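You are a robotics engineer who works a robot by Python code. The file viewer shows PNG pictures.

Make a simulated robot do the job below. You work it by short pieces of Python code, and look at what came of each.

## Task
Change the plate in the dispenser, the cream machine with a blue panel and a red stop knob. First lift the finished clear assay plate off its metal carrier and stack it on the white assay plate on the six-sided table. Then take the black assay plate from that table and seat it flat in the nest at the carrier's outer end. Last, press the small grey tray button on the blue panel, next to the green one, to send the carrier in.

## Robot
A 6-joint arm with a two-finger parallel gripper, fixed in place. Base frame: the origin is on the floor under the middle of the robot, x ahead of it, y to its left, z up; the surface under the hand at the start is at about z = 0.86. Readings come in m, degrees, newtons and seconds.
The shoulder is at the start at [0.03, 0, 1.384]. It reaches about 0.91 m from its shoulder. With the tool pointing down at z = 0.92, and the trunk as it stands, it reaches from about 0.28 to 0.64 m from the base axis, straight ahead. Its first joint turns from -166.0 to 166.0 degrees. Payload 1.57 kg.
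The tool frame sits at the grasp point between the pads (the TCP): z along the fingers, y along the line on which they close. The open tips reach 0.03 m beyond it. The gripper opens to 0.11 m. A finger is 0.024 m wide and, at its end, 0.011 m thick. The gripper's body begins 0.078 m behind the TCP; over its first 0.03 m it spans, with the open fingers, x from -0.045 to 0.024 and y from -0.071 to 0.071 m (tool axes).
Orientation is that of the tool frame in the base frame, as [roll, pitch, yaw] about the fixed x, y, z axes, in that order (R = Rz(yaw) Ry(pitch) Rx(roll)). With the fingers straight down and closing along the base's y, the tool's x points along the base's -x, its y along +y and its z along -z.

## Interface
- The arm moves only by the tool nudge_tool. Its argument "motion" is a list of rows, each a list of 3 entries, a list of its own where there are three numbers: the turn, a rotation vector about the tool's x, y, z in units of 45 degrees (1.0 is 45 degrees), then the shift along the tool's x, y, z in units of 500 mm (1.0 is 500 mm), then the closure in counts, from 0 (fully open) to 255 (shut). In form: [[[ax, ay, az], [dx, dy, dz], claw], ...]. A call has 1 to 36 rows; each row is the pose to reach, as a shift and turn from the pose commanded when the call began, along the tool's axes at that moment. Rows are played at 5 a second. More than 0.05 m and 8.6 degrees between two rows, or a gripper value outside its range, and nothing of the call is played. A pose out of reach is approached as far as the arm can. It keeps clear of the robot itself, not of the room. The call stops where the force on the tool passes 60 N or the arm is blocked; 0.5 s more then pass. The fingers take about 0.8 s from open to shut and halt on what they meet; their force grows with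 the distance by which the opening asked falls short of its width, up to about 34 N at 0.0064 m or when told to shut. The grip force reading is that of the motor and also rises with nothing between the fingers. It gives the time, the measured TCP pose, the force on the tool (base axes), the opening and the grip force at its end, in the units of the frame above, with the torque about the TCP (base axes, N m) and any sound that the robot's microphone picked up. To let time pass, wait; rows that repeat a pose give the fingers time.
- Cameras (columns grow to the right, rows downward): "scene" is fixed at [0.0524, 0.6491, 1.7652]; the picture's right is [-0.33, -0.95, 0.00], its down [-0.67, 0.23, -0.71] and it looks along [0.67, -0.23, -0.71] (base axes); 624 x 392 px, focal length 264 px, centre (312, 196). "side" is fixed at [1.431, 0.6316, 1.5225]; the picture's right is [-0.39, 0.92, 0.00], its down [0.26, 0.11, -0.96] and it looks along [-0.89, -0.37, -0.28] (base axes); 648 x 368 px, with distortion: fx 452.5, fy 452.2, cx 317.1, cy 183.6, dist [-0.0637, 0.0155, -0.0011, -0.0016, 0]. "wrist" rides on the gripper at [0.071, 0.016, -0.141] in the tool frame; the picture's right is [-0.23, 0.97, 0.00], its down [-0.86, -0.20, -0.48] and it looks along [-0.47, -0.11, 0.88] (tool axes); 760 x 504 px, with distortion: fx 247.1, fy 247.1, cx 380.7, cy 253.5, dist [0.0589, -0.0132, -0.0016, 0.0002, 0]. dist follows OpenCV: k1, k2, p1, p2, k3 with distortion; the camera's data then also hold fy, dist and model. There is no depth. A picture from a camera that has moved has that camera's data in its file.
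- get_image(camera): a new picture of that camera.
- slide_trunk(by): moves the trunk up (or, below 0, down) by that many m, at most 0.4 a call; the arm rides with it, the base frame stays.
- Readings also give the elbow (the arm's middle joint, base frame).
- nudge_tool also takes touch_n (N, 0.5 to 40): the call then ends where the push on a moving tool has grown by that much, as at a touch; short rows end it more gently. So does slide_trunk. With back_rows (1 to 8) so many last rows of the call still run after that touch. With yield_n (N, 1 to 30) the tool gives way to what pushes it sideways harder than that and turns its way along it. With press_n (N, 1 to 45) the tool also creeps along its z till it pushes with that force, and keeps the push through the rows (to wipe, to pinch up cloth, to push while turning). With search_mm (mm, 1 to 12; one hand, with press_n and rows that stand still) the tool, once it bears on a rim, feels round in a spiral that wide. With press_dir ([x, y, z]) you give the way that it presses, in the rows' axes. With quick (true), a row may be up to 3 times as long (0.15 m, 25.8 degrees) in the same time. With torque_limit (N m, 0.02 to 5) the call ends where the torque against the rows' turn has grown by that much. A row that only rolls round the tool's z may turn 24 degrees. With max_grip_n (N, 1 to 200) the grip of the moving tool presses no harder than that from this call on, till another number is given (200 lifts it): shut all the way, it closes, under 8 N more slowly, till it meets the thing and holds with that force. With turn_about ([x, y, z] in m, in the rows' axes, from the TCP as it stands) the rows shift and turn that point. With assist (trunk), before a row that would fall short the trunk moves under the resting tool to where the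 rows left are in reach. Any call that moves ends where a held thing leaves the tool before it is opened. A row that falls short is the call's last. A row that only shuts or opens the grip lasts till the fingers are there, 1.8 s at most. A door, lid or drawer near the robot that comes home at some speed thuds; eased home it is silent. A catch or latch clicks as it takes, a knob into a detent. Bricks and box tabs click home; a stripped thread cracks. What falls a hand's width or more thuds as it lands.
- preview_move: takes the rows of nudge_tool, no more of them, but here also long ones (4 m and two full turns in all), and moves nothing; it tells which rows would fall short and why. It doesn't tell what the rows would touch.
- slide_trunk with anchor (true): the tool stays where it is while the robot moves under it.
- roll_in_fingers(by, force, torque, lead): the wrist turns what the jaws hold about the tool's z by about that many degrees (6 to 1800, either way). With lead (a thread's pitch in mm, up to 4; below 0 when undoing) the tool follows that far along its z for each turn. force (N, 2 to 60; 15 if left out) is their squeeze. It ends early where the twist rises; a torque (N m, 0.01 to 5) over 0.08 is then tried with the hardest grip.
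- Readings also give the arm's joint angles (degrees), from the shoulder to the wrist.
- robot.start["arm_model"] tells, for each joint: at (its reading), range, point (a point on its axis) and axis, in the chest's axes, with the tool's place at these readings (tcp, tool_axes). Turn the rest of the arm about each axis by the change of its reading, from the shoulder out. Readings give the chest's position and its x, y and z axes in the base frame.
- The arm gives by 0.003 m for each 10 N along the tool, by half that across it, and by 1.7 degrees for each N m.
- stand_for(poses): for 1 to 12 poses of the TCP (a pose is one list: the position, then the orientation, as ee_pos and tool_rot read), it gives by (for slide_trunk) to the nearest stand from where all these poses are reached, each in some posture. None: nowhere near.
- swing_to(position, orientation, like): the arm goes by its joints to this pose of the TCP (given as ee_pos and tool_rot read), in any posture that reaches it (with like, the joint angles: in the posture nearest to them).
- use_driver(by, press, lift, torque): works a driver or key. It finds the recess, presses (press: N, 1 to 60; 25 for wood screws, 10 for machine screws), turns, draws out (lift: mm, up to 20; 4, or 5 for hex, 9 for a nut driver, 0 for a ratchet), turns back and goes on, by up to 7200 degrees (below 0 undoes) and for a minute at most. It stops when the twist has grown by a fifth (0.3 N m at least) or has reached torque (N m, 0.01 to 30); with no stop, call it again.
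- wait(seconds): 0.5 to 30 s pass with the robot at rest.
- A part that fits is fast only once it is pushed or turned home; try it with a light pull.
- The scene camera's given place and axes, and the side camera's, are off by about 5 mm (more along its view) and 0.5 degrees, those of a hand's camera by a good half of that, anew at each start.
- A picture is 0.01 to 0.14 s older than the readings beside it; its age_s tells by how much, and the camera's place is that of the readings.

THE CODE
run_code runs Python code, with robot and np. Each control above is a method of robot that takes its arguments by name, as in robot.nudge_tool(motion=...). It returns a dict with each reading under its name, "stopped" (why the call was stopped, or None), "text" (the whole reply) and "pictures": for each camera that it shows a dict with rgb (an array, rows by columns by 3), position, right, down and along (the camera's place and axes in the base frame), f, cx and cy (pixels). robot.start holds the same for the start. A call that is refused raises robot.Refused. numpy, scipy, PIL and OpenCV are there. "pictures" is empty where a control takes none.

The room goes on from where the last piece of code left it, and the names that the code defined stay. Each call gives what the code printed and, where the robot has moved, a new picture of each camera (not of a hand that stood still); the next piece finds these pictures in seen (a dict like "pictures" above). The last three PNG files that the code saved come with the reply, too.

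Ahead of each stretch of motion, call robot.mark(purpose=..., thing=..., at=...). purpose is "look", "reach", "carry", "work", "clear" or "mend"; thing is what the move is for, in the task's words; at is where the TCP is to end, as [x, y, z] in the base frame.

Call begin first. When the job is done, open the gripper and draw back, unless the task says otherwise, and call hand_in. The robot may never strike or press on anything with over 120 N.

Request:
begin()

```text
The code runs in /workdir/runs/start0.
clock: 0.0
ee_pos: [0.385, 0.2687, 1.5042]
tool_rot: [-180.0, -0.1, 179.8]
contact_force: [-0.5, 0.0, 0.2]
wrist_torque: [-0.02, 0.01, -0.02]
finger_gap: 0.1097
gripper_force: 0.2
joint angles: [-37.1, 15.9, 0.0, 72.8, -36.1, 111.2, 1.0]
elbow: [0.1351, 0.0783, 1.7049]
trunk travel left (down, up): [-0.377, 0.213]
chest position: [0.0003, 0.0005, 1.3839]
chest axes: [[1.0, -0.0002, 0.0], [0.0002, 1.0, 0.0], [0.0, 0.0, 1.0]]
at 0 s; pictures: scene, wrist, side
```

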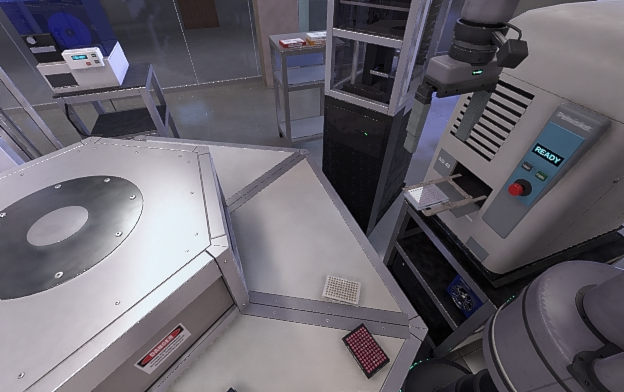

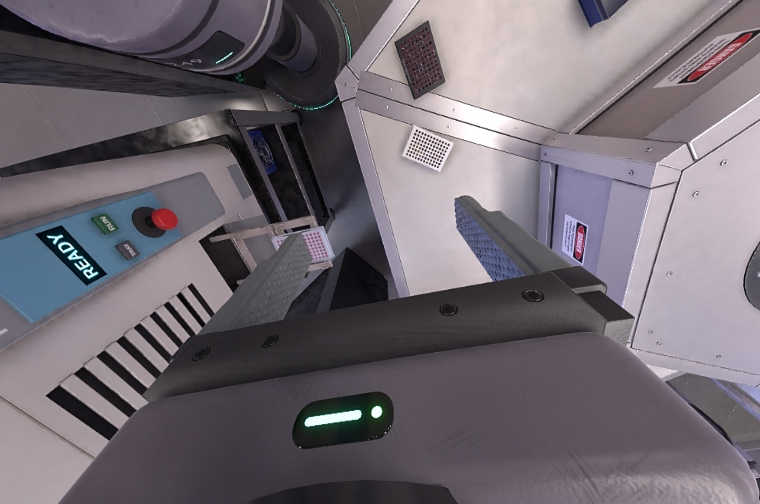

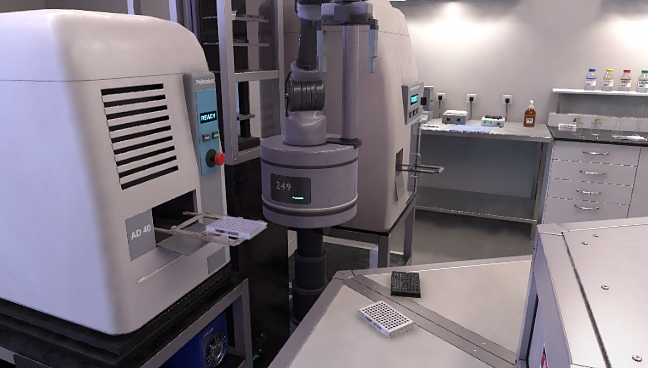

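```python
import cv2, json
from PIL import Image
S=robot.start
print(S.keys())
print(S['text'])
print(S['arm_model'])
for k,p in S['pictures'].items():
    print(k,{a:b for a,b in p.items() if a!='rgb'})
def crop(p,x0,y0,x1,y1,s,name,grid=10):
    im=p['rgb'] if isinstance(p,dict) else p
    c=im[y0:y1,x0:x1]
    c=cv2.resize(c,None,fx=s,fy=s,interpolation=cv2.INTER_CUBIC).copy()
    if grid:
        for x in range((x0//grid+1)*grid,x1,grid):
            X=int((x-x0+0.5)*s); cv2.line(c,(X,0),(X,8),(255,255,0),1); cv2.putText(c,str(x),(X-10,20),0,0.35,(255,255,0),1)
        for y in range((y0//grid+1)*grid,y1,grid):
            Y=int((y-y0+0.5)*s); cv2.line(c,(0,Y),(8,Y),(255,255,0),1); cv2.putText(c,str(y),(10,Y+4),0,0.35,(255,255,0),1)
    Image.fromarray(c).save(name)
P0=S['pictures']
crop(P0['scene'],390,130,570,240,6,'a.png')
crop(P0['side'],140,170,290,270,8,'b.png')
crop(P0['wrist'],190,190,350,300,7,'c.png')
```

```text
dict_keys(['stopped', 'text', 'clock', 'ee_pos', 'tool_rot', 'contact_force', 'wrist_torque', 'finger_gap', 'gripper_force', 'joint angles', 'elbow', 'trunk travel left (down, up)', 'chest position', 'chest axes', 'pictures', 'arm_model'])
clock: 0.0
ee_pos: [0.385, 0.2687, 1.5042]
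tool_rot: [-180.0, -0.1, 179.8]
contact_force: [-0.5, 0.0, 0.2]
wrist_torque: [-0.02, 0.01, -0.02]
finger_gap: 0.1097
gripper_force: 0.2
joint angles: [-37.1, 15.9, 0.0, 72.8, -36.1, 111.2, 1.0]
elbow: [0.1351, 0.0783, 1.7049]
trunk travel left (down, up): [-0.377, 0.213]
chest position: [0.0003, 0.0005, 1.3839]
chest axes: [[1.0, -0.0002, 0.0], [0.0002, 1.0, 0.0], [0.0, 0.0, 1.0]]
{'at': [-37.07, 15.94, 0.0, 72.82, -36.11, 111.21, 0.98], 'range': [[-164.0, 164.0], [-84.0, 118.0], [0.0, 0.0], [2.0, 147.0], [-164.0, 164.0], [-164.0, 164.0], [-172.0, 172.0]], 'point': [[0.03, 0.0, -0.1619], [0.03, 0.0, 0.0], [0.0525, 0.017, 0.099], [0.1332, 0.078, 0.32], [0.2134, 0.1386, 0.3587], [0.3853, 0.2684, 0.3633], [0.3853, 0.2685, 0.2933]], 'axis': [[0.0, 0.0, -1.0], [-0.6029, 0.7978, 0.0], [0.0, 0.0, 0.0], [-0.6029, 0.7978, 0.0], [0.7977, 0.6027, 0.0216], [-0.014, 0.8662, -0.4994], [0.0, 0.0009, -1.0]], 'slides': [False, False, False, False, False, False, False], 'tcp': [0.3853, 0.2686, 0.1203], 'tool_axes': [[-1.0, 0.001, 0.0], [0.001, 1.0, 0.0008], [0.0, 0.0009, -1.0]]}
scene {'position': array([0.0524, 0.6491, 1.7652]), 'right': array([-0.3256, -0.9455,  0.    ]), 'down': array([-0.6683,  0.2302, -0.7074]), 'along': array([ 0.6688, -0.2303, -0.7068]), 'f': 264.3, 'cx': 312.0, 'cy': 196.0, 'age_s': 0.039}
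wrist {'position': array([0.315 , 0.2849, 1.6463]), 'right': array([ 2.291e-01,  9.734e-01, -2.000e-04]), 'down': array([ 0.8539, -0.2009,  0.4801]), 'along': array([ 0.4673, -0.1101, -0.8772]), 'f': 247.1, 'cx': 380.7, 'cy': 253.5, 'fy': 247.1, 'dist': array([ 0.0589, -0.0132, -0.0016,  0.0002,  0.    ]), 'model': 'radial', 'age_s': 0.015}
side {'position': array([1.431 , 0.6316, 1.5225]), 'right': array([-0.3884,  0.9215,  0.    ]), 'down': array([ 0.2569,  0.1083, -0.9604]), 'along': array([-0.885 , -0.373 , -0.2788]), 'f': 452.5, 'cx': 317.1, 'cy': 183.6, 'fy': 452.2, 'dist': array([-0.0637,  0.0155, -0.0011, -0.0016,  0.    ]), 'model': 'radial', 'age_s': 0.04}
at 0 s; pictures: a.png, b.png, c.png
```

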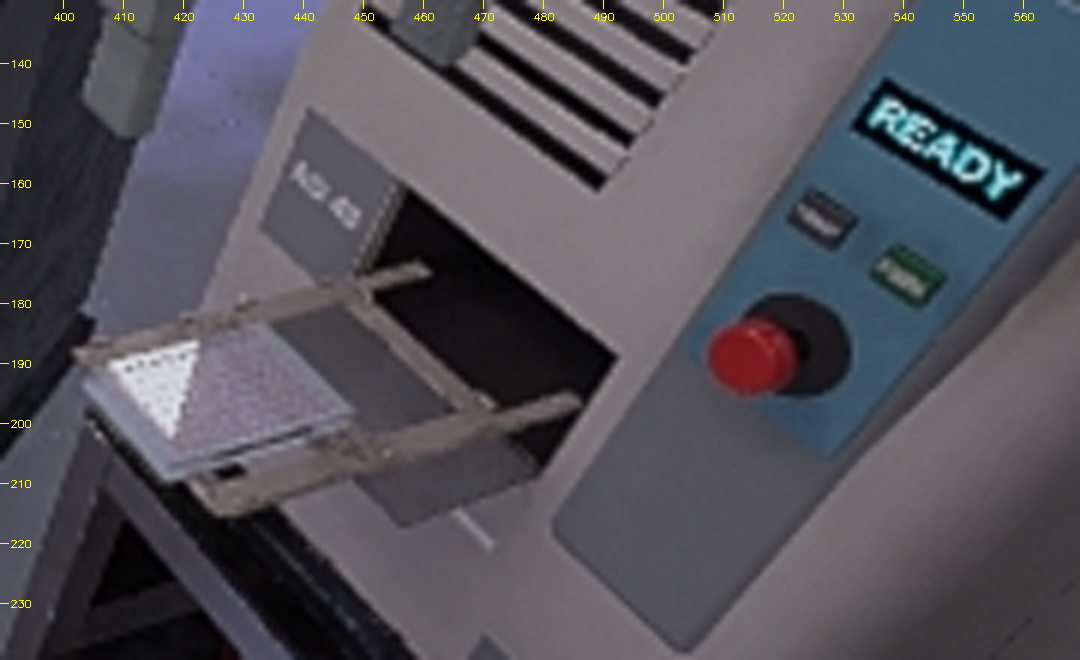

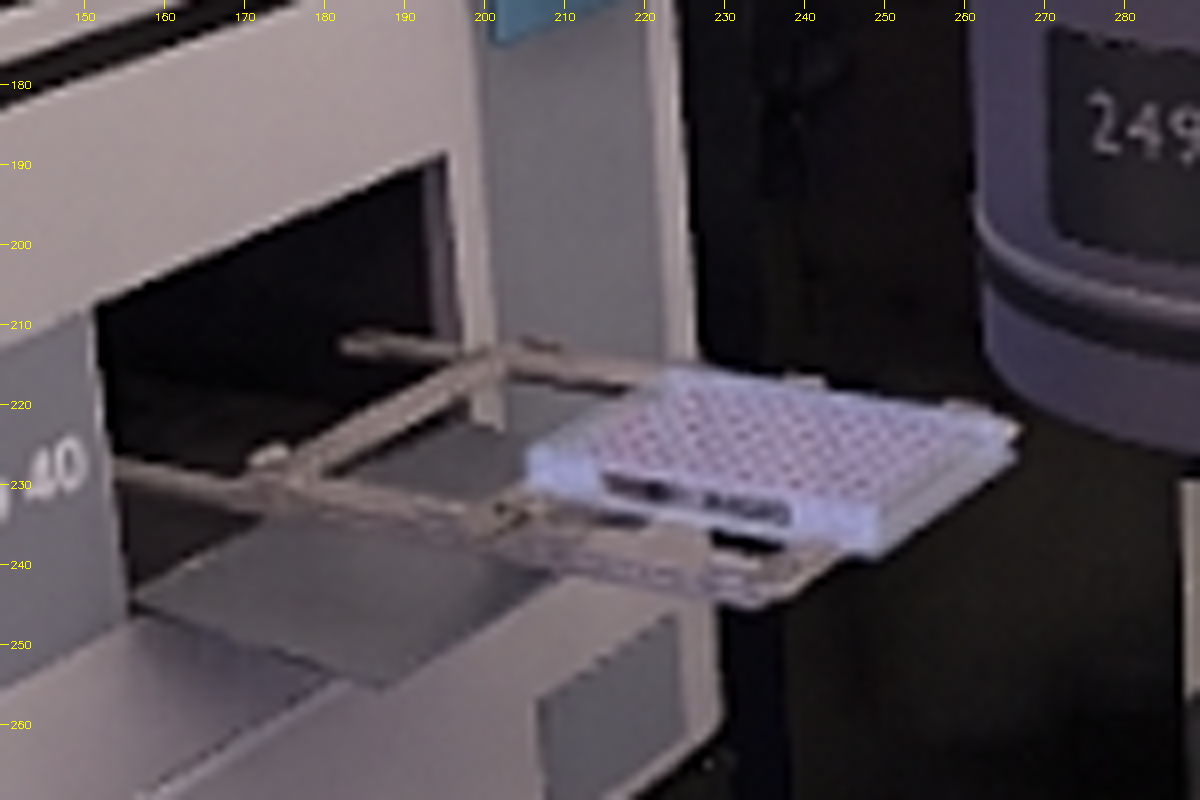

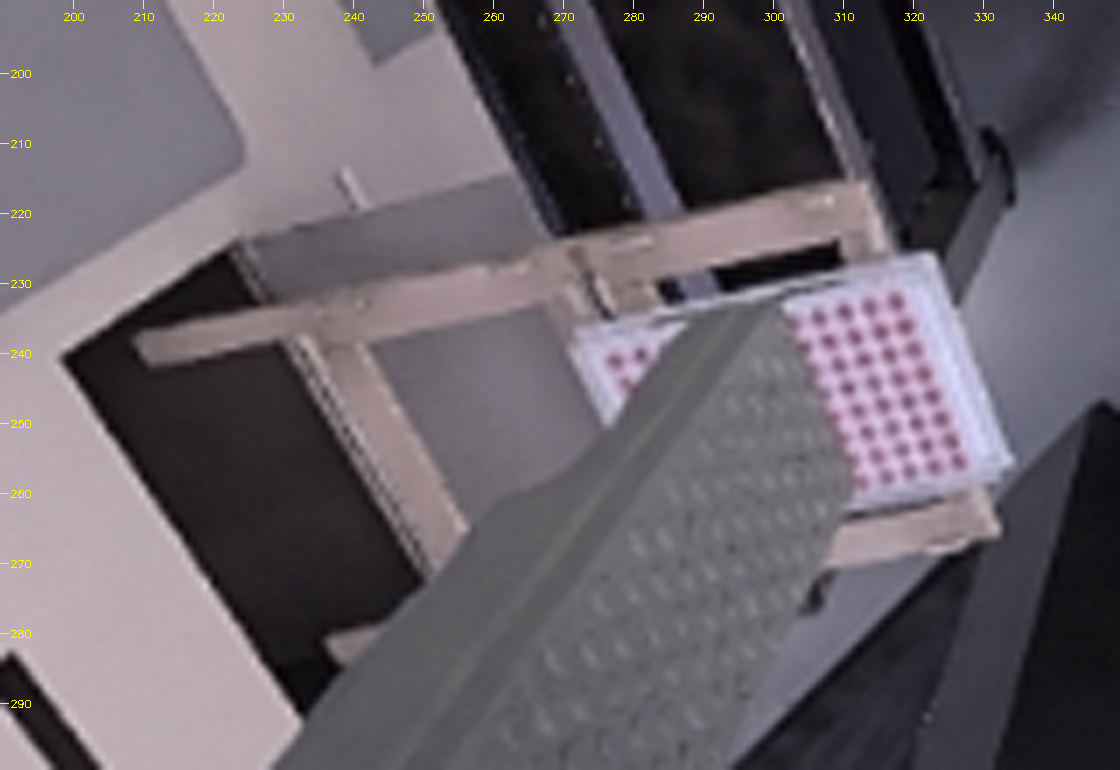

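```python
crop(P0['scene'],310,260,410,390,8,'a.png')
crop(P0['side'],345,260,445,345,10,'b.png')
crop(P0['wrist'],380,10,470,180,6,'c.png')
```

```text
at 0 s; pictures: a.png, b.png, c.png
```

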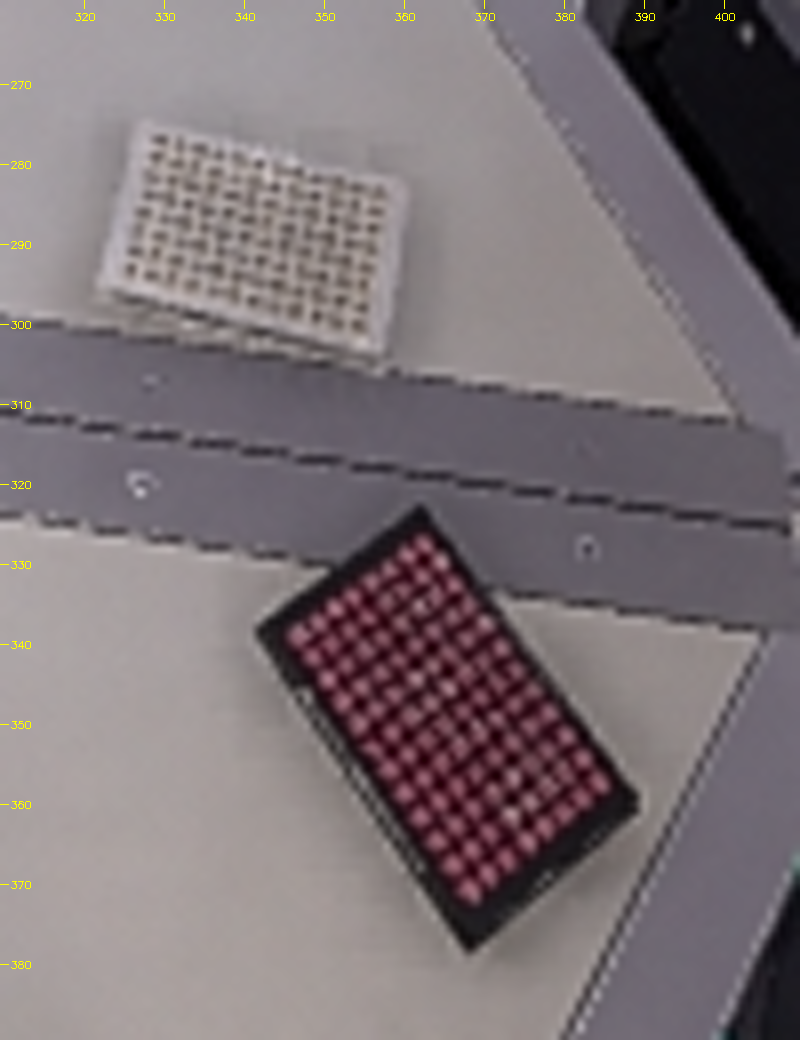

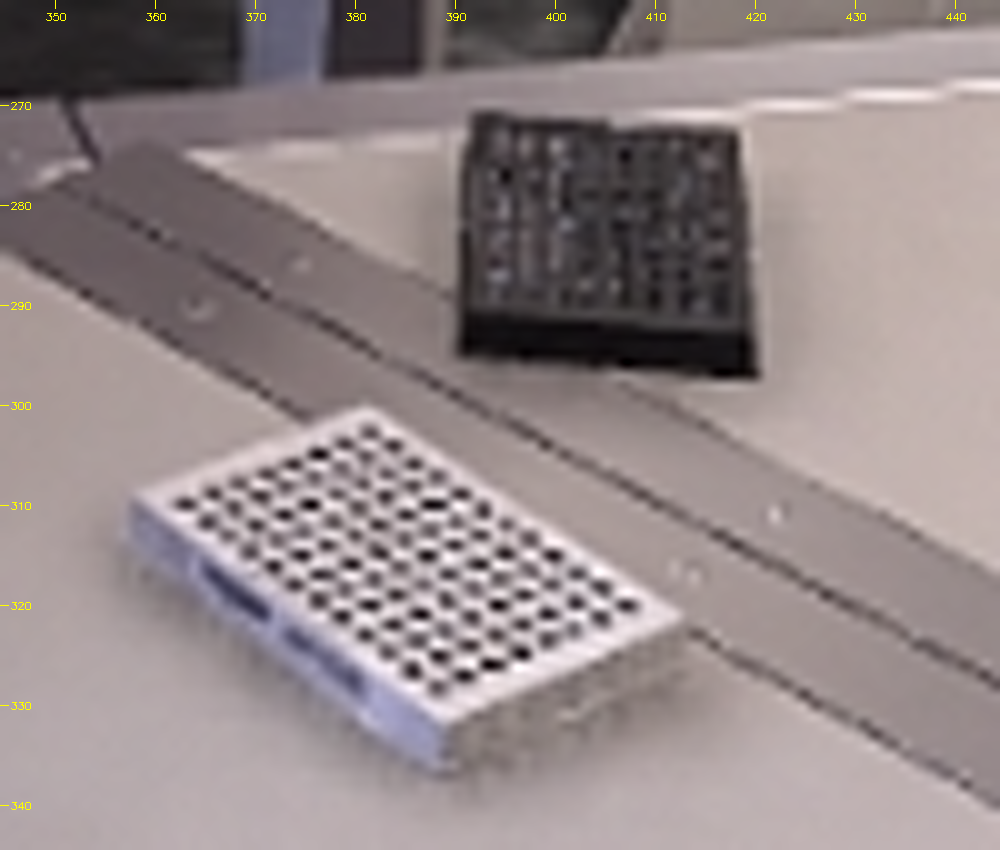

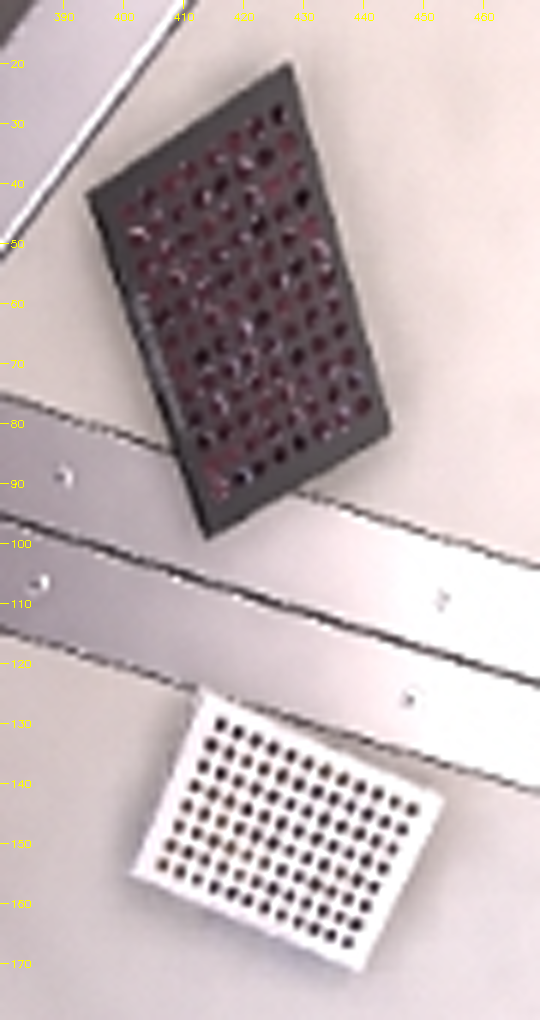

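```python
from scipy.spatial.transform import Rotation as Rot
from scipy.optimize import least_squares
np.set_printoptions(precision=4,suppress=True,linewidth=150)
def KD(p):
    K=np.array([[p['f'],0,p['cx']],[0,p.get('fy',p['f']),p['cy']],[0,0,1.]])
    D=np.array(p.get('dist',np.zeros(5)),float)
    return K,D
def RC(p):
    R=np.array([p['right'],p['down'],p['along']],float).T
    u,s,vt=np.linalg.svd(R); return u@vt
def ray(p,uv):
    K,D=KD(p)
    n=cv2.undistortPointsIter(np.array([[uv]],float),K,D,None,None,(3,100,1e-10))[0,0]
    d=RC(p)@np.array([n[0],n[1],1]); return np.array(p['position'],float),d/np.linalg.norm(d)
def proj(p,X):
    K,D=KD(p); X=np.atleast_2d(np.array(X,float))
    Xc=(X-p['position'])@RC(p)
    return cv2.projectPoints(Xc,np.zeros(3),np.zeros(3),K,D)[0][:,0]
def onz(p,uv,z):
    o,d=ray(p,uv); return o+d*(z-o[2])/d[2]
def tri(obs):
    A=np.zeros((3,3));b=np.zeros(3);rs=[]
    for p,uv in obs:
        o,d=ray(p,uv);M=np.eye(3)-np.outer(d,d);A+=M;b+=M@o;rs.append((o,M))
    X=np.linalg.solve(A,b)
    return X,[round(float(np.linalg.norm(M@(X-o)))*1000,1) for o,M in rs]
sc,sd,wr=P0['scene'],P0['side'],P0['wrist']
def cp(x0,y0,s): return lambda X,Y:(x0+X/s-0.5,y0+Y/s-0.5)
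a=cp(310,260,8);b=cp(345,260,10);c=cp(380,10,6)
print('white')
W=[(a(137,119),b(447,722),c(362,970)),(a(408,178),b(133,498),c(134,873)),(a(383,353),b(368,405),c(204,688)),(a(100,287),b(683,614),c(443,797))]
for w in W: print(tri([(sc,w[0]),(sd,w[1]),(wr,w[2])]))
print('black')
B=[(a(421,505),b(461,308),c(211,538)),(a(638,797),b(473,113),c(95,190)),(a(470,948),b(741,130),c(290,62)),(a(256,630),b(757,330),c(391,432))]
for w in B: print(tri([(sc,w[0]),(sd,w[1]),(wr,w[2])]))
a=cp(390,130,6);b=cp(140,170,8);c=cp(190,190,7)
print('clear')
print(tri([(sc,a(167,470)),(sd,b(1008,420)),(wr,c(932,257))]))
print(tri([(sc,a(84,367)),(sd,b(877,510)),(wr,c(1010,466))]))
print(tri([(sc,a(352,408)),(sd,b(672,367)),(wr,c(570,342))]))
print(tri([(sc,a(264,323)),(sd,b(530,448))]))
print('opening')
print(tri([(sc,a(618,357)),(sd,b(446,153)),(wr,c(62,357))]))
print(tri([(sc,a(408,185)),(sd,b(93,305))]))
print(tri([(sc,a(578,400)),(sd,b(343,345)),(wr,c(140,350))]))
crop(P0['side'],180,60,240,190,8,'b.png')
crop(P0['wrist'],20,180,190,300,6,'c.png')
```

```text
white
(array([0.4944, 0.4302, 0.8712]), [9.5, 4.8, 5.6])
(array([0.4256, 0.3269, 0.8711]), [7.7, 3.4, 4.9])
(array([0.3568, 0.3724, 0.8714]), [8.1, 3.7, 5.0])
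(array([0.4255, 0.4747, 0.8709]), [9.2, 5.3, 4.7])
black
(array([0.2986, 0.3843, 0.872 ]), [8.7, 4.9, 4.9])
(array([0.1777, 0.3569, 0.872 ]), [7.1, 3.6, 4.2])
(array([0.1575, 0.4367, 0.8712]), [7.7, 4.5, 4.7])
(array([0.2787, 0.465 , 0.871 ]), [9.8, 5.5, 6.2])
clear
(array([0.504 , 0.1064, 1.1097]), [10.9, 7.3, 5.8])
(array([0.5867, 0.1075, 1.112 ]), [10.8, 5.9, 7.7])
(array([ 0.5063, -0.0197,  1.1123]), [9.8, 4.0, 7.6])
(array([ 0.5901, -0.0131,  1.1139]), [5.7, 5.7])
opening
(array([ 0.4602, -0.1414,  1.1584]), [9.3, 3.3, 7.4])
(array([ 0.6349, -0.1384,  1.1567]), [5.8, 5.8])
(array([ 0.4832, -0.1746,  1.091 ]), [9.1, 2.9, 7.4])
at 0 s; pictures: b.png, c.png
```

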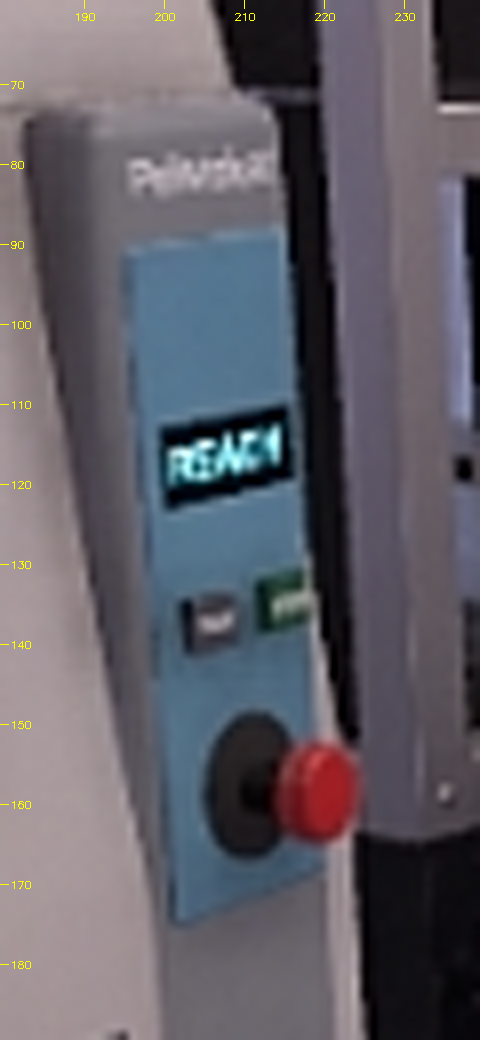

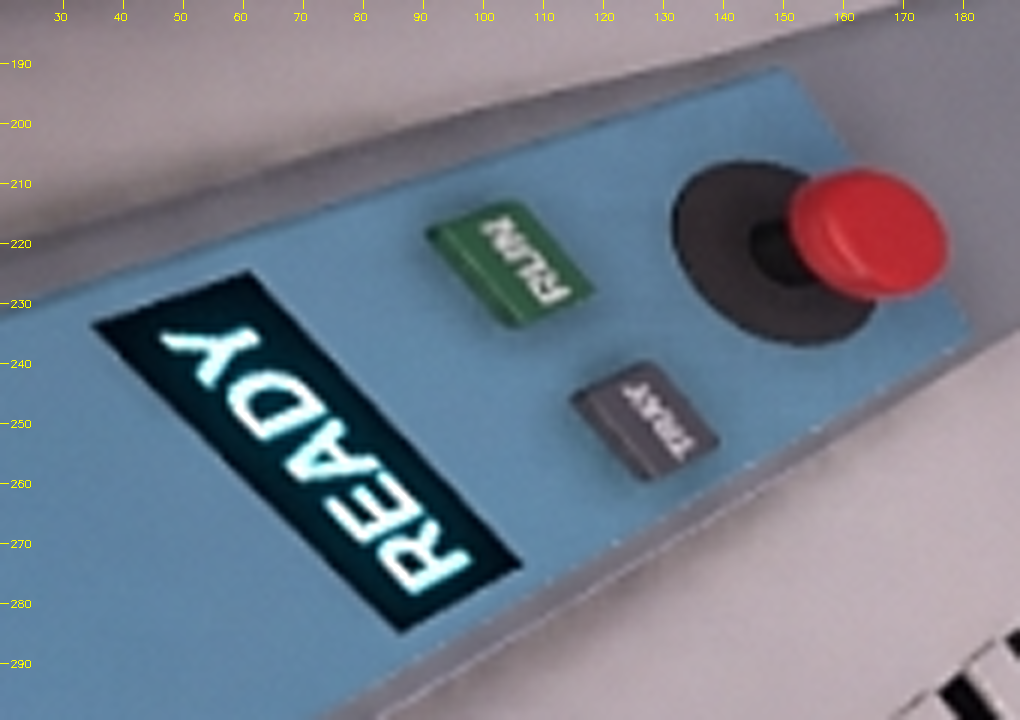

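```python
obs0={}
a=cp(310,260,8);b=cp(345,260,10);c=cp(380,10,6)
for i,w in enumerate(W): obs0['W%d'%i]=dict(scene=w[0],side=w[1],wrist=w[2])
for i,w in enumerate(B): obs0['B%d'%i]=dict(scene=w[0],side=w[1],wrist=w[2])
obs0['s1']=dict(scene=a(587,548),side=b(301,263),wrist=c(64,476))
obs0['s2']=dict(scene=a(143,484),side=b(778,513),wrist=c(442,601))
obs0['s3']=dict(scene=a(153,380),side=b(684,572),wrist=c(409,699))
a=cp(390,130,6);b=cp(140,170,8);c=cp(190,190,7)
obs0['C0']=dict(scene=a(167,470),side=b(1008,420),wrist=c(932,257))
obs0['C1']=dict(scene=a(84,367),side=b(877,510),wrist=c(1010,466))
obs0['C2']=dict(scene=a(352,408),side=b(672,367),wrist=c(570,342))
obs0['C3']=dict(scene=a(264,323),side=b(530,448))
obs0['O1']=dict(scene=a(618,357),side=b(446,153),wrist=c(62,357))
obs0['O2']=dict(scene=a(408,185),side=b(93,305))
obs0['railend']=dict(scene=a(578,400),side=b(343,345),wrist=c(140,350))
obs0['railtipN']=dict(scene=a(215,512),wrist=c(866,184))
obs0['railtipF']=dict(scene=a(72,349),side=b(757,590),wrist=c(1000,533))
b2=cp(180,60,8);c2=cp(20,180,6)
obs0['tray']=dict(scene=a(819,221),side=b2(216,622),wrist=c2(659,419))
obs0['run']=dict(scene=a(904,278),side=b2(291,603),wrist=c2(525,262))
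obs0['knob']=dict(scene=a(745,360),side=b2(332,793),wrist=c2(882,233))
obs0['d1']=dict(scene=a(886,78),side=b2(162,430),wrist=c2(401,634))
obs0['d2']=dict(scene=a(1047,173),side=b2(290,405),wrist=c2(91,325))
obs0['d3']=dict(scene=a(1008,222),side=b2(296,477),wrist=c2(248,270))
obs0['d4']=dict(scene=a(850,126),side=b2(167,509),wrist=c2(524,566))
obs0['p1']=dict(scene=a(680,350),side=b2(177,927),wrist=c2(972,330))
obs0['p2']=dict(scene=a(829,464),side=b2(326,873),wrist=c2(782,66))
def adj(p,x):
    q=dict(p);R=Rot.from_rotvec(x[3:]).as_matrix()@RC(p)
    q['position']=p['position']+x[:3];q['right'],q['down'],q['along']=R.T;return q
names=list(obs0)
X0=np.array([tri([(P0[k],uv) for k,uv in obs0[n].items()])[0] for n in names])
cn=['scene','side','wrist']
def res(x):
    cs={k:adj(P0[k],x[6*i:6*i+6]) for i,k in enumerate(cn)}
    X=x[18:].reshape(-1,3);r=[]
    for n,Xi in zip(names,X):
        for k,uv in obs0[n].items(): r+=list((proj(cs[k],Xi)[0]-uv)/0.5)
    for i,s in enumerate([1,1,.55]): r+=list(x[6*i:6*i+3]/(.005*s))+list(x[6*i+3:6*i+6]/(np.radians(.5)*s))
    return np.array(r)
o=least_squares(res,np.r_[np.zeros(18),X0.ravel()],loss='soft_l1')
print(o.x[:18].reshape(3,6),np.std(o.fun))
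PT=dict(zip(names,o.x[18:].reshape(-1,3)))
for n in names: print(n,PT[n])
def Rdown(yaw): return Rot.from_euler('xyz',[180,0,yaw],degrees=True)
cmd={'p':np.array(S['ee_pos']),'R':Rot.from_euler('xyz',S['tool_rot'],degrees=True),'g':0}
def row(p,R,g):
    return [list(map(float,(cmd['R'].inv()*R).as_rotvec(degrees=True)/45)),list(map(float,cmd['R'].inv().apply(np.array(p)-cmd['p'])/0.5)),int(round(g))]
for y0 in (0,180):
    rows=[row([.547,.045,1.25],Rdown(90+y0),0),row([.547,.045,1.13],Rdown(90+y0),0),row([.547,.045,1.18],Rdown(90+y0),0),row([.425,.40,1.0],Rdown(56+y0),0),row([.425,.40,.90],Rdown(56+y0),0),row([.425,.40,.97],Rdown(56+y0),0),row([.228,.41,.97],Rdown(13+y0),0),row([.228,.41,.885],Rdown(13+y0),0),row([.35,.35,1.2],Rdown(50+y0),0),row([.547,.045,1.2],Rdown(90+y0),0)]
    print(robot.preview_move(motion=rows))
```

```text
[[ 0.0044 -0.0032  0.0009 -0.0036 -0.0014 -0.0179]
 [-0.0001  0.0067 -0.0036 -0.0075 -0.0012  0.0013]
 [-0.0011 -0.0004  0.0006  0.0031 -0.0035 -0.0018]] 0.6129064969445285
W0 [0.4966 0.4267 0.8724]
W1 [0.4264 0.324  0.8713]
W2 [0.3579 0.3696 0.8715]
W3 [0.4282 0.4713 0.8718]
B0 [0.3008 0.3816 0.8729]
B1 [0.1792 0.3549 0.872 ]
B2 [0.1605 0.4347 0.871 ]
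B3 [0.2826 0.4619 0.8723]
s1 [0.2646 0.3242 0.8582]
s2 [0.3499 0.4814 0.8576]
s3 [0.386  0.4632 0.8575]
C0 [0.5007 0.1032 1.1115]
C1 [0.5832 0.1031 1.113 ]
C2 [ 0.5019 -0.0241  1.113 ]
C3 [ 0.5816 -0.0227  1.1139]
O1 [ 0.4552 -0.1461  1.1594]
O2 [ 0.6249 -0.1505  1.1572]
railend [ 0.4783 -0.1798  1.0915]
railtipN [0.475  0.0868 1.0972]
railtipF [0.6166 0.0846 1.0971]
tray [ 0.4058 -0.1318  1.2967]
run [ 0.3618 -0.1318  1.2966]
knob [ 0.3837 -0.1057  1.2342]
d1 [ 0.4213 -0.1376  1.3661]
d2 [ 0.3458 -0.138   1.3656]
d3 [ 0.3455 -0.137   1.339 ]
d4 [ 0.4216 -0.1375  1.339 ]
p1 [ 0.4275 -0.1416  1.1907]
p2 [ 0.3392 -0.1414  1.1908]
{'stopped': None, 'text': 'would fall short: row 7, 8, 9 (row 7: joint 6 at its end (1 is at the shoulder); short by 0.144 m and 32.0 degrees; another posture of the arm reaches the last pose; with assist the robot looks for a place from which the rows are in reach)', 'would fall short': 'row 7, 8, 9 (row 7: joint 6 at its end (1 is at the shoulder); short by 0.144 m and 32.0 degrees; another posture of the arm reaches the last pose; with assist the robot looks for a place from which the rows are in reach)', 'pictures': {}}
{'stopped': None, 'text': 'every row is in reach', 'every row is in reach': '', 'pictures': {}}
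at 0 s; pictures: scene, wrist, side
```

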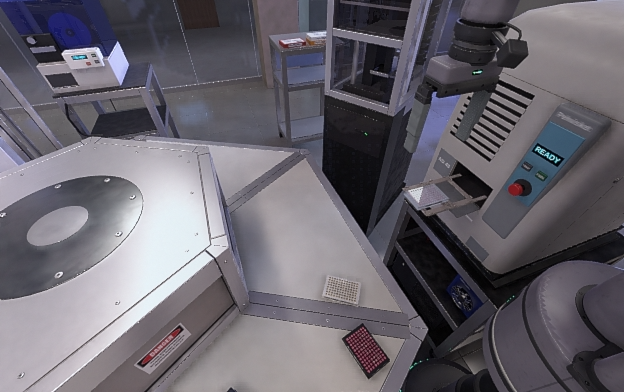

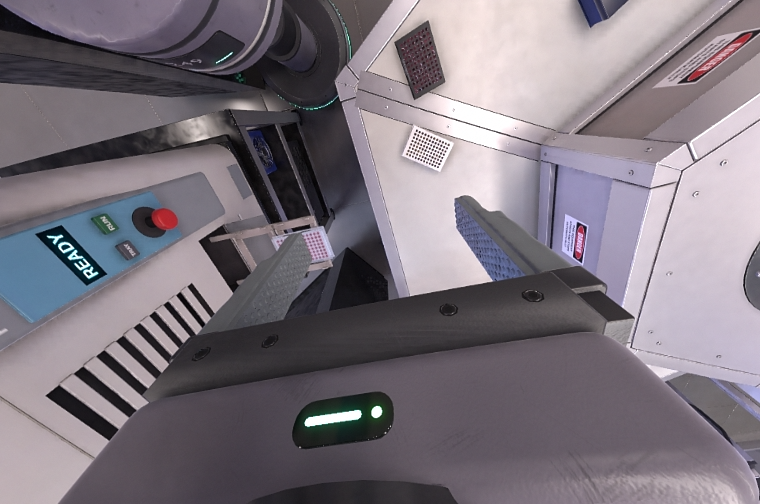

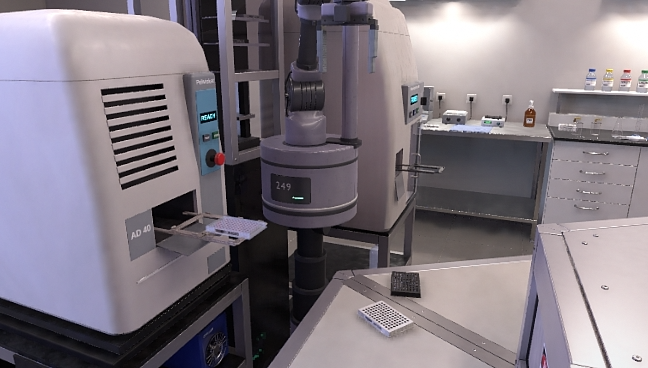

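```python
AM=S['arm_model'];q0=np.array(AM['at']);CH=np.array(S['chest position'])
def fk(q,ch=None):
    ch=CH if ch is None else ch
    R=np.eye(3);t=np.zeros(3);pts=[]
    for i in range(7):
        p=np.array(AM['point'][i]);pts.append(R@p+t+ch)
        ax=np.array(AM['axis'][i])
        if np.linalg.norm(ax)<.5: continue
        Ri=Rot.from_rotvec(ax/np.linalg.norm(ax)*np.radians(q[i]-q0[i])).as_matrix()
        t=t+R@(p-Ri@p);R=R@Ri
    return R@np.array(AM['tcp'])+t+ch,Rot.from_matrix(R@np.array(AM['tool_axes']).T),np.array(pts)
def ik(p,R,qs,ch=None):
    def f(q):
        a,b,_=fk(q,ch);return np.r_[(a-p)*1000,(b.inv()*R).as_rotvec(degrees=True)*3,(q-qs)*1e-3]
    o=least_squares(f,qs);return o.x,np.linalg.norm(o.fun[:6])
from scipy.spatial.transform import Slerp
def track(ways,q,n=8):
    p,R,_=fk(q)
    for p2,R2 in ways:
        sl=Slerp([0,1],Rot.concatenate([R,R2]));em=0
        for s in np.linspace(0,1,n+1)[1:]:
            q,e=ik(p+(np.array(p2)-p)*s,sl(s),q);em=max(em,e)
        p,R=np.array(p2),R2
        pts=fk(q)[2]
        print(p,np.round(q),round(em,1),'elbow',pts[3].round(2),'wrist',pts[5].round(2))
    return q
q=track([([.542,.04,1.25],Rdown(270)),([.542,.04,1.13],Rdown(270)),([.427,.40,1.1],Rdown(236)),([.427,.40,.90],Rdown(236)),([.23,.41,.97],Rdown(193)),([.23,.41,.885],Rdown(193)),([.35,.35,1.2],Rdown(230)),([.542,.04,1.2],Rdown(270))],q0)
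for tilt in (45,60,75,90):
    print('tilt',tilt)
    Rb=Rot.from_euler('x',-tilt,degrees=True)*Rdown(270)
    print(Rb.as_matrix().T.round(2).tolist())
    z=Rb.apply([0,0,1])
    track([(PT['tray']-z*.1,Rb),(PT['tray']-z*.03,Rb)],q)
```

```text
[0.542 0.04  1.25 ] [  -4.   36.    0.   88.  -18.   65. -103.] 0.0 elbow [0.26 0.02 1.64] wrist [0.54 0.04 1.49]
[0.542 0.04  1.13 ] [ -4.  48.   0.  91. -12.  48. -98.] 0.0 elbow [0.31 0.02 1.59] wrist [0.54 0.04 1.37]
[0.427 0.4   1.1  ] [-45.  58.   0.  76. -14.  54. -25.] 0.0 elbow [0.25 0.22 1.54] wrist [0.43 0.4  1.34]
[0.427 0.4   0.9  ] [-45.  85.  -0.  58. -11.  42. -22.] 0.0 elbow [0.27 0.25 1.38] wrist [0.43 0.4  1.14]
[0.23 0.41 0.97] [-64.  64.  -0.  98.  -5.  21.  46.] 0.0 elbow [0.17 0.29 1.5 ] wrist [0.23 0.41 1.21]
[0.23  0.41  0.885] [-64.  77.  -0.  89.  -4.  16.  47.] 0.0 elbow [0.18 0.31 1.43] wrist [0.23 0.41 1.13]
[0.35 0.35 1.2 ] [-48.  35.  -0. 101. -14.  52. -16.] 0.0 elbow [0.18 0.17 1.64] wrist [0.35 0.35 1.44]
[0.542 0.04  1.2  ] [  -4.   40.   -0.   91.  -15.   57. -101.] 0.0 elbow [0.28 0.02 1.62] wrist [0.54 0.04 1.44]
tilt 45
[[-0.0, -0.71, 0.71], [-1.0, 0.0, 0.0], [-0.0, -0.71, -0.71]]
[ 0.4058 -0.0611  1.3674] [-16.  14.  -0. 114. -71.  88. -77.] 0.0 elbow [0.15 0.03 1.71] wrist [0.41 0.11 1.54]
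[ 0.4058 -0.1106  1.3179] [ -9.  18.  -0. 120. -72.  75. -69.] 0.0 elbow [0.17 0.02 1.7 ] wrist [0.41 0.06 1.49]
tilt 60
[[-0.0, -0.5, 0.87], [-1.0, 0.0, 0.0], [-0.0, -0.87, -0.5]]
[ 0.4058 -0.0452  1.3467] [-24.  24.  -0. 115. -83.  98. -68.] 0.0 elbow [0.19 0.07 1.68] wrist [0.41 0.17 1.47]
[ 0.4058 -0.1058  1.3117] [-16.  26.  -0. 120. -86.  87. -59.] 0.0 elbow [0.21 0.05 1.68] wrist [0.41 0.1  1.43]
tilt 75
[[-0.0, -0.26, 0.97], [-1.0, 0.0, 0.0], [-0.0, -0.97, -0.26]]
[ 0.4058 -0.0352  1.3226] [-28.  36.  -0. 113. -94. 110. -62.] 0.0 elbow [0.24 0.11 1.64] wrist [0.41 0.2  1.39]
[ 0.4058 -0.1028  1.3045] [-19.  36.  -0. 119. -98. 101. -55.] 0.0 elbow [0.25 0.08 1.64] wrist [0.41 0.13 1.37]
tilt 90
[[-0.0, -0.0, 1.0], [-1.0, 0.0, -0.0], [-0.0, -1.0, -0.0]]
[ 0.4058 -0.0318  1.2967] [ -29.   49.   -0.  110. -106.  124.  -62.] 0.0 elbow [0.28 0.14 1.58] wrist [0.41 0.21 1.3 ]
[ 0.4058 -0.1018  1.2967] [ -21.   47.   -0.  116. -110.  118.  -55.] 0.0 elbow [0.29 0.1  1.59] wrist [0.41 0.14 1.3 ]
at 0 s; pictures: none, as the robot has not moved
```

```python
from math import comb
LOG=[]
def bez(P,s):
    n=len(P)-1;return sum(comb(n,i)*s**i*(1-s)**(n-i)*np.array(P[i],float) for i in range(n+1))
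def sm(u): u=np.clip(u,0,1);return u*u*(3-2*u)
def plan(ctrl,R=None,g=None,step=.035,rstep=7,rwin=(0,1),gwin=(0,1),nmin=2):
    R=cmd['R'] if R is None else R; g=cmd['g'] if g is None else g
    P=[cmd['p']]+[np.array(c,float) for c in ctrl]
    ss=np.linspace(0,1,400);pts=np.array([bez(P,s) for s in ss]);L=np.r_[0,np.cumsum(np.linalg.norm(np.diff(pts,axis=0),axis=1)+1e-9)]
    sl=Slerp([0,1],Rot.concatenate([cmd['R'],R]))
    for n in range(nmin,37):
        v=np.minimum(1,np.minimum(np.arange(n)+.7,n-np.arange(n)-.5)/3.5);u=np.cumsum(v)/v.sum()
        out=[(bez(P,np.interp(x*L[-1],L,ss)),sl(float(sm((x-rwin[0])/(rwin[1]-rwin[0])) if rwin!=(0,1) else min(x,1))),cmd['g']+(g-cmd['g'])*sm((x-gwin[0])/(gwin[1]-gwin[0]))) for x in u]
        seq=[(cmd['p'],cmd['R'],0)]+out
        if all(np.linalg.norm(a[0]-b[0])<=step and np.degrees((a[1].inv()*b[1]).magnitude())<=rstep for a,b in zip(seq,seq[1:])): break
    return out
def play(out,**kw):
    rows=[row(*o) for o in out]
    pv=robot.preview_move(motion=rows)['text']
    if 'every row' not in pv: print('NOT PLAYED',pv);return None
    r=robot.nudge_tool(motion=rows,**kw)
    cmd['g']=out[-1][2]
    if r['stopped']: cmd['p']=np.array(r['ee_pos']);cmd['R']=Rot.from_euler('xyz',r['tool_rot'],degrees=True)
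    else: cmd['p'],cmd['R']=np.array(out[-1][0]),out[-1][1]
    LOG.append(r);print(r['stopped'],'|',r['text']);return r
robot.mark(purpose='reach',thing='clear assay plate',at=[.542,.04,1.133])
r=play(plan([[.53,.06,1.40],[.542,.04,1.30],[.542,.04,1.185]],Rdown(270),step=.04))
V1=r
print(r['pictures'].keys())
```

```text
None | clock: 3.9
ee_pos: [0.5436, 0.0402, 1.1865]
tool_rot: [-179.9, -0.1, -89.6]
contact_force: [0.1, 0.0, 0.0]
wrist_torque: [-0.03, 0.01, 0.0]
finger_gap: 0.1097
gripper_force: 0.0
joint angles: [-4.5, 41.9, 0.0, 90.5, -14.9, 55.4, -100.5]
elbow: [0.2873, 0.0212, 1.6172]
joints allow a turn about the tool's z of: [270.0, -70.0]
trunk travel left (down, up): [-0.377, 0.213]
chest position: [0.0003, 0.0005, 1.3839]
chest axes: [[1.0, 0.0, 0.0], [0.0, 1.0, 0.0], [0.0, 0.0, 1.0]]
dict_keys([])
at 4 s; pictures: scene, wrist, side
```

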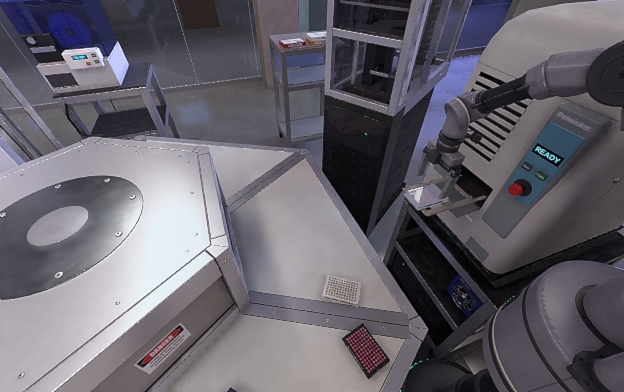

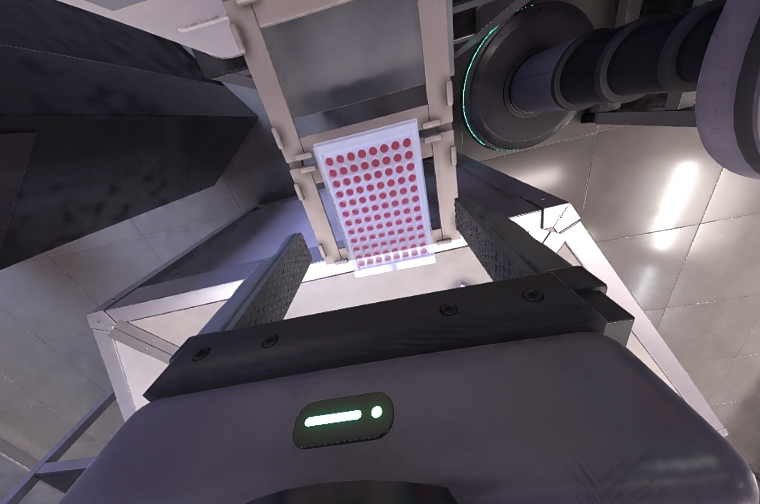

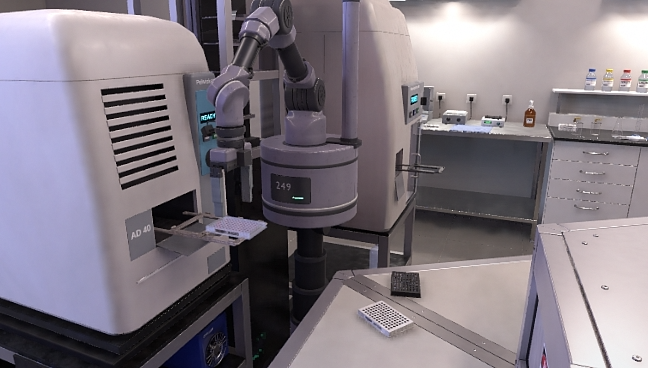

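```python
P1=dict(seen)
g=robot.get_image(camera='wrist');print(g['text'],g.keys())
print({a:b for a,b in P1['wrist'].items() if a!='rgb'})
print({a:b for a,b in g['pictures']['wrist'].items() if a!='rgb'})
print(np.abs(g['pictures']['wrist']['rgb'].astype(float)-P1['wrist']['rgb']).mean())
crop(P1['wrist'],260,70,490,290,5,'a.png')
crop(P1['side'],180,130,290,260,8,'b.png')
crop(P1['scene'],395,130,495,225,10,'c.png')
```

```text
taken dict_keys(['stopped', 'text', 'taken', 'pictures'])
{'position': array([ 0.5272, -0.0308,  1.3265]), 'right': array([-0.9753,  0.2205, -0.0044]), 'down': array([0.1918, 0.8577, 0.4771]), 'along': array([ 0.109 ,  0.4645, -0.8788]), 'f': 247.1, 'cx': 380.7, 'cy': 253.5, 'fy': 247.1, 'dist': array([ 0.0589, -0.0132, -0.0016,  0.0002,  0.    ]), 'model': 'radial', 'age_s': 0.032}
{'position': array([ 0.5272, -0.0308,  1.3265]), 'right': array([-0.9753,  0.2205, -0.0044]), 'down': array([0.1918, 0.8577, 0.4771]), 'along': array([ 0.109 ,  0.4645, -0.8788]), 'f': 247.1, 'cx': 380.7, 'cy': 253.5, 'fy': 247.1, 'dist': array([ 0.0589, -0.0132, -0.0016,  0.0002,  0.    ]), 'model': 'radial', 'age_s': 0.032}
7.164578982177666
at 4 s; pictures: a.png, b.png, c.png
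```

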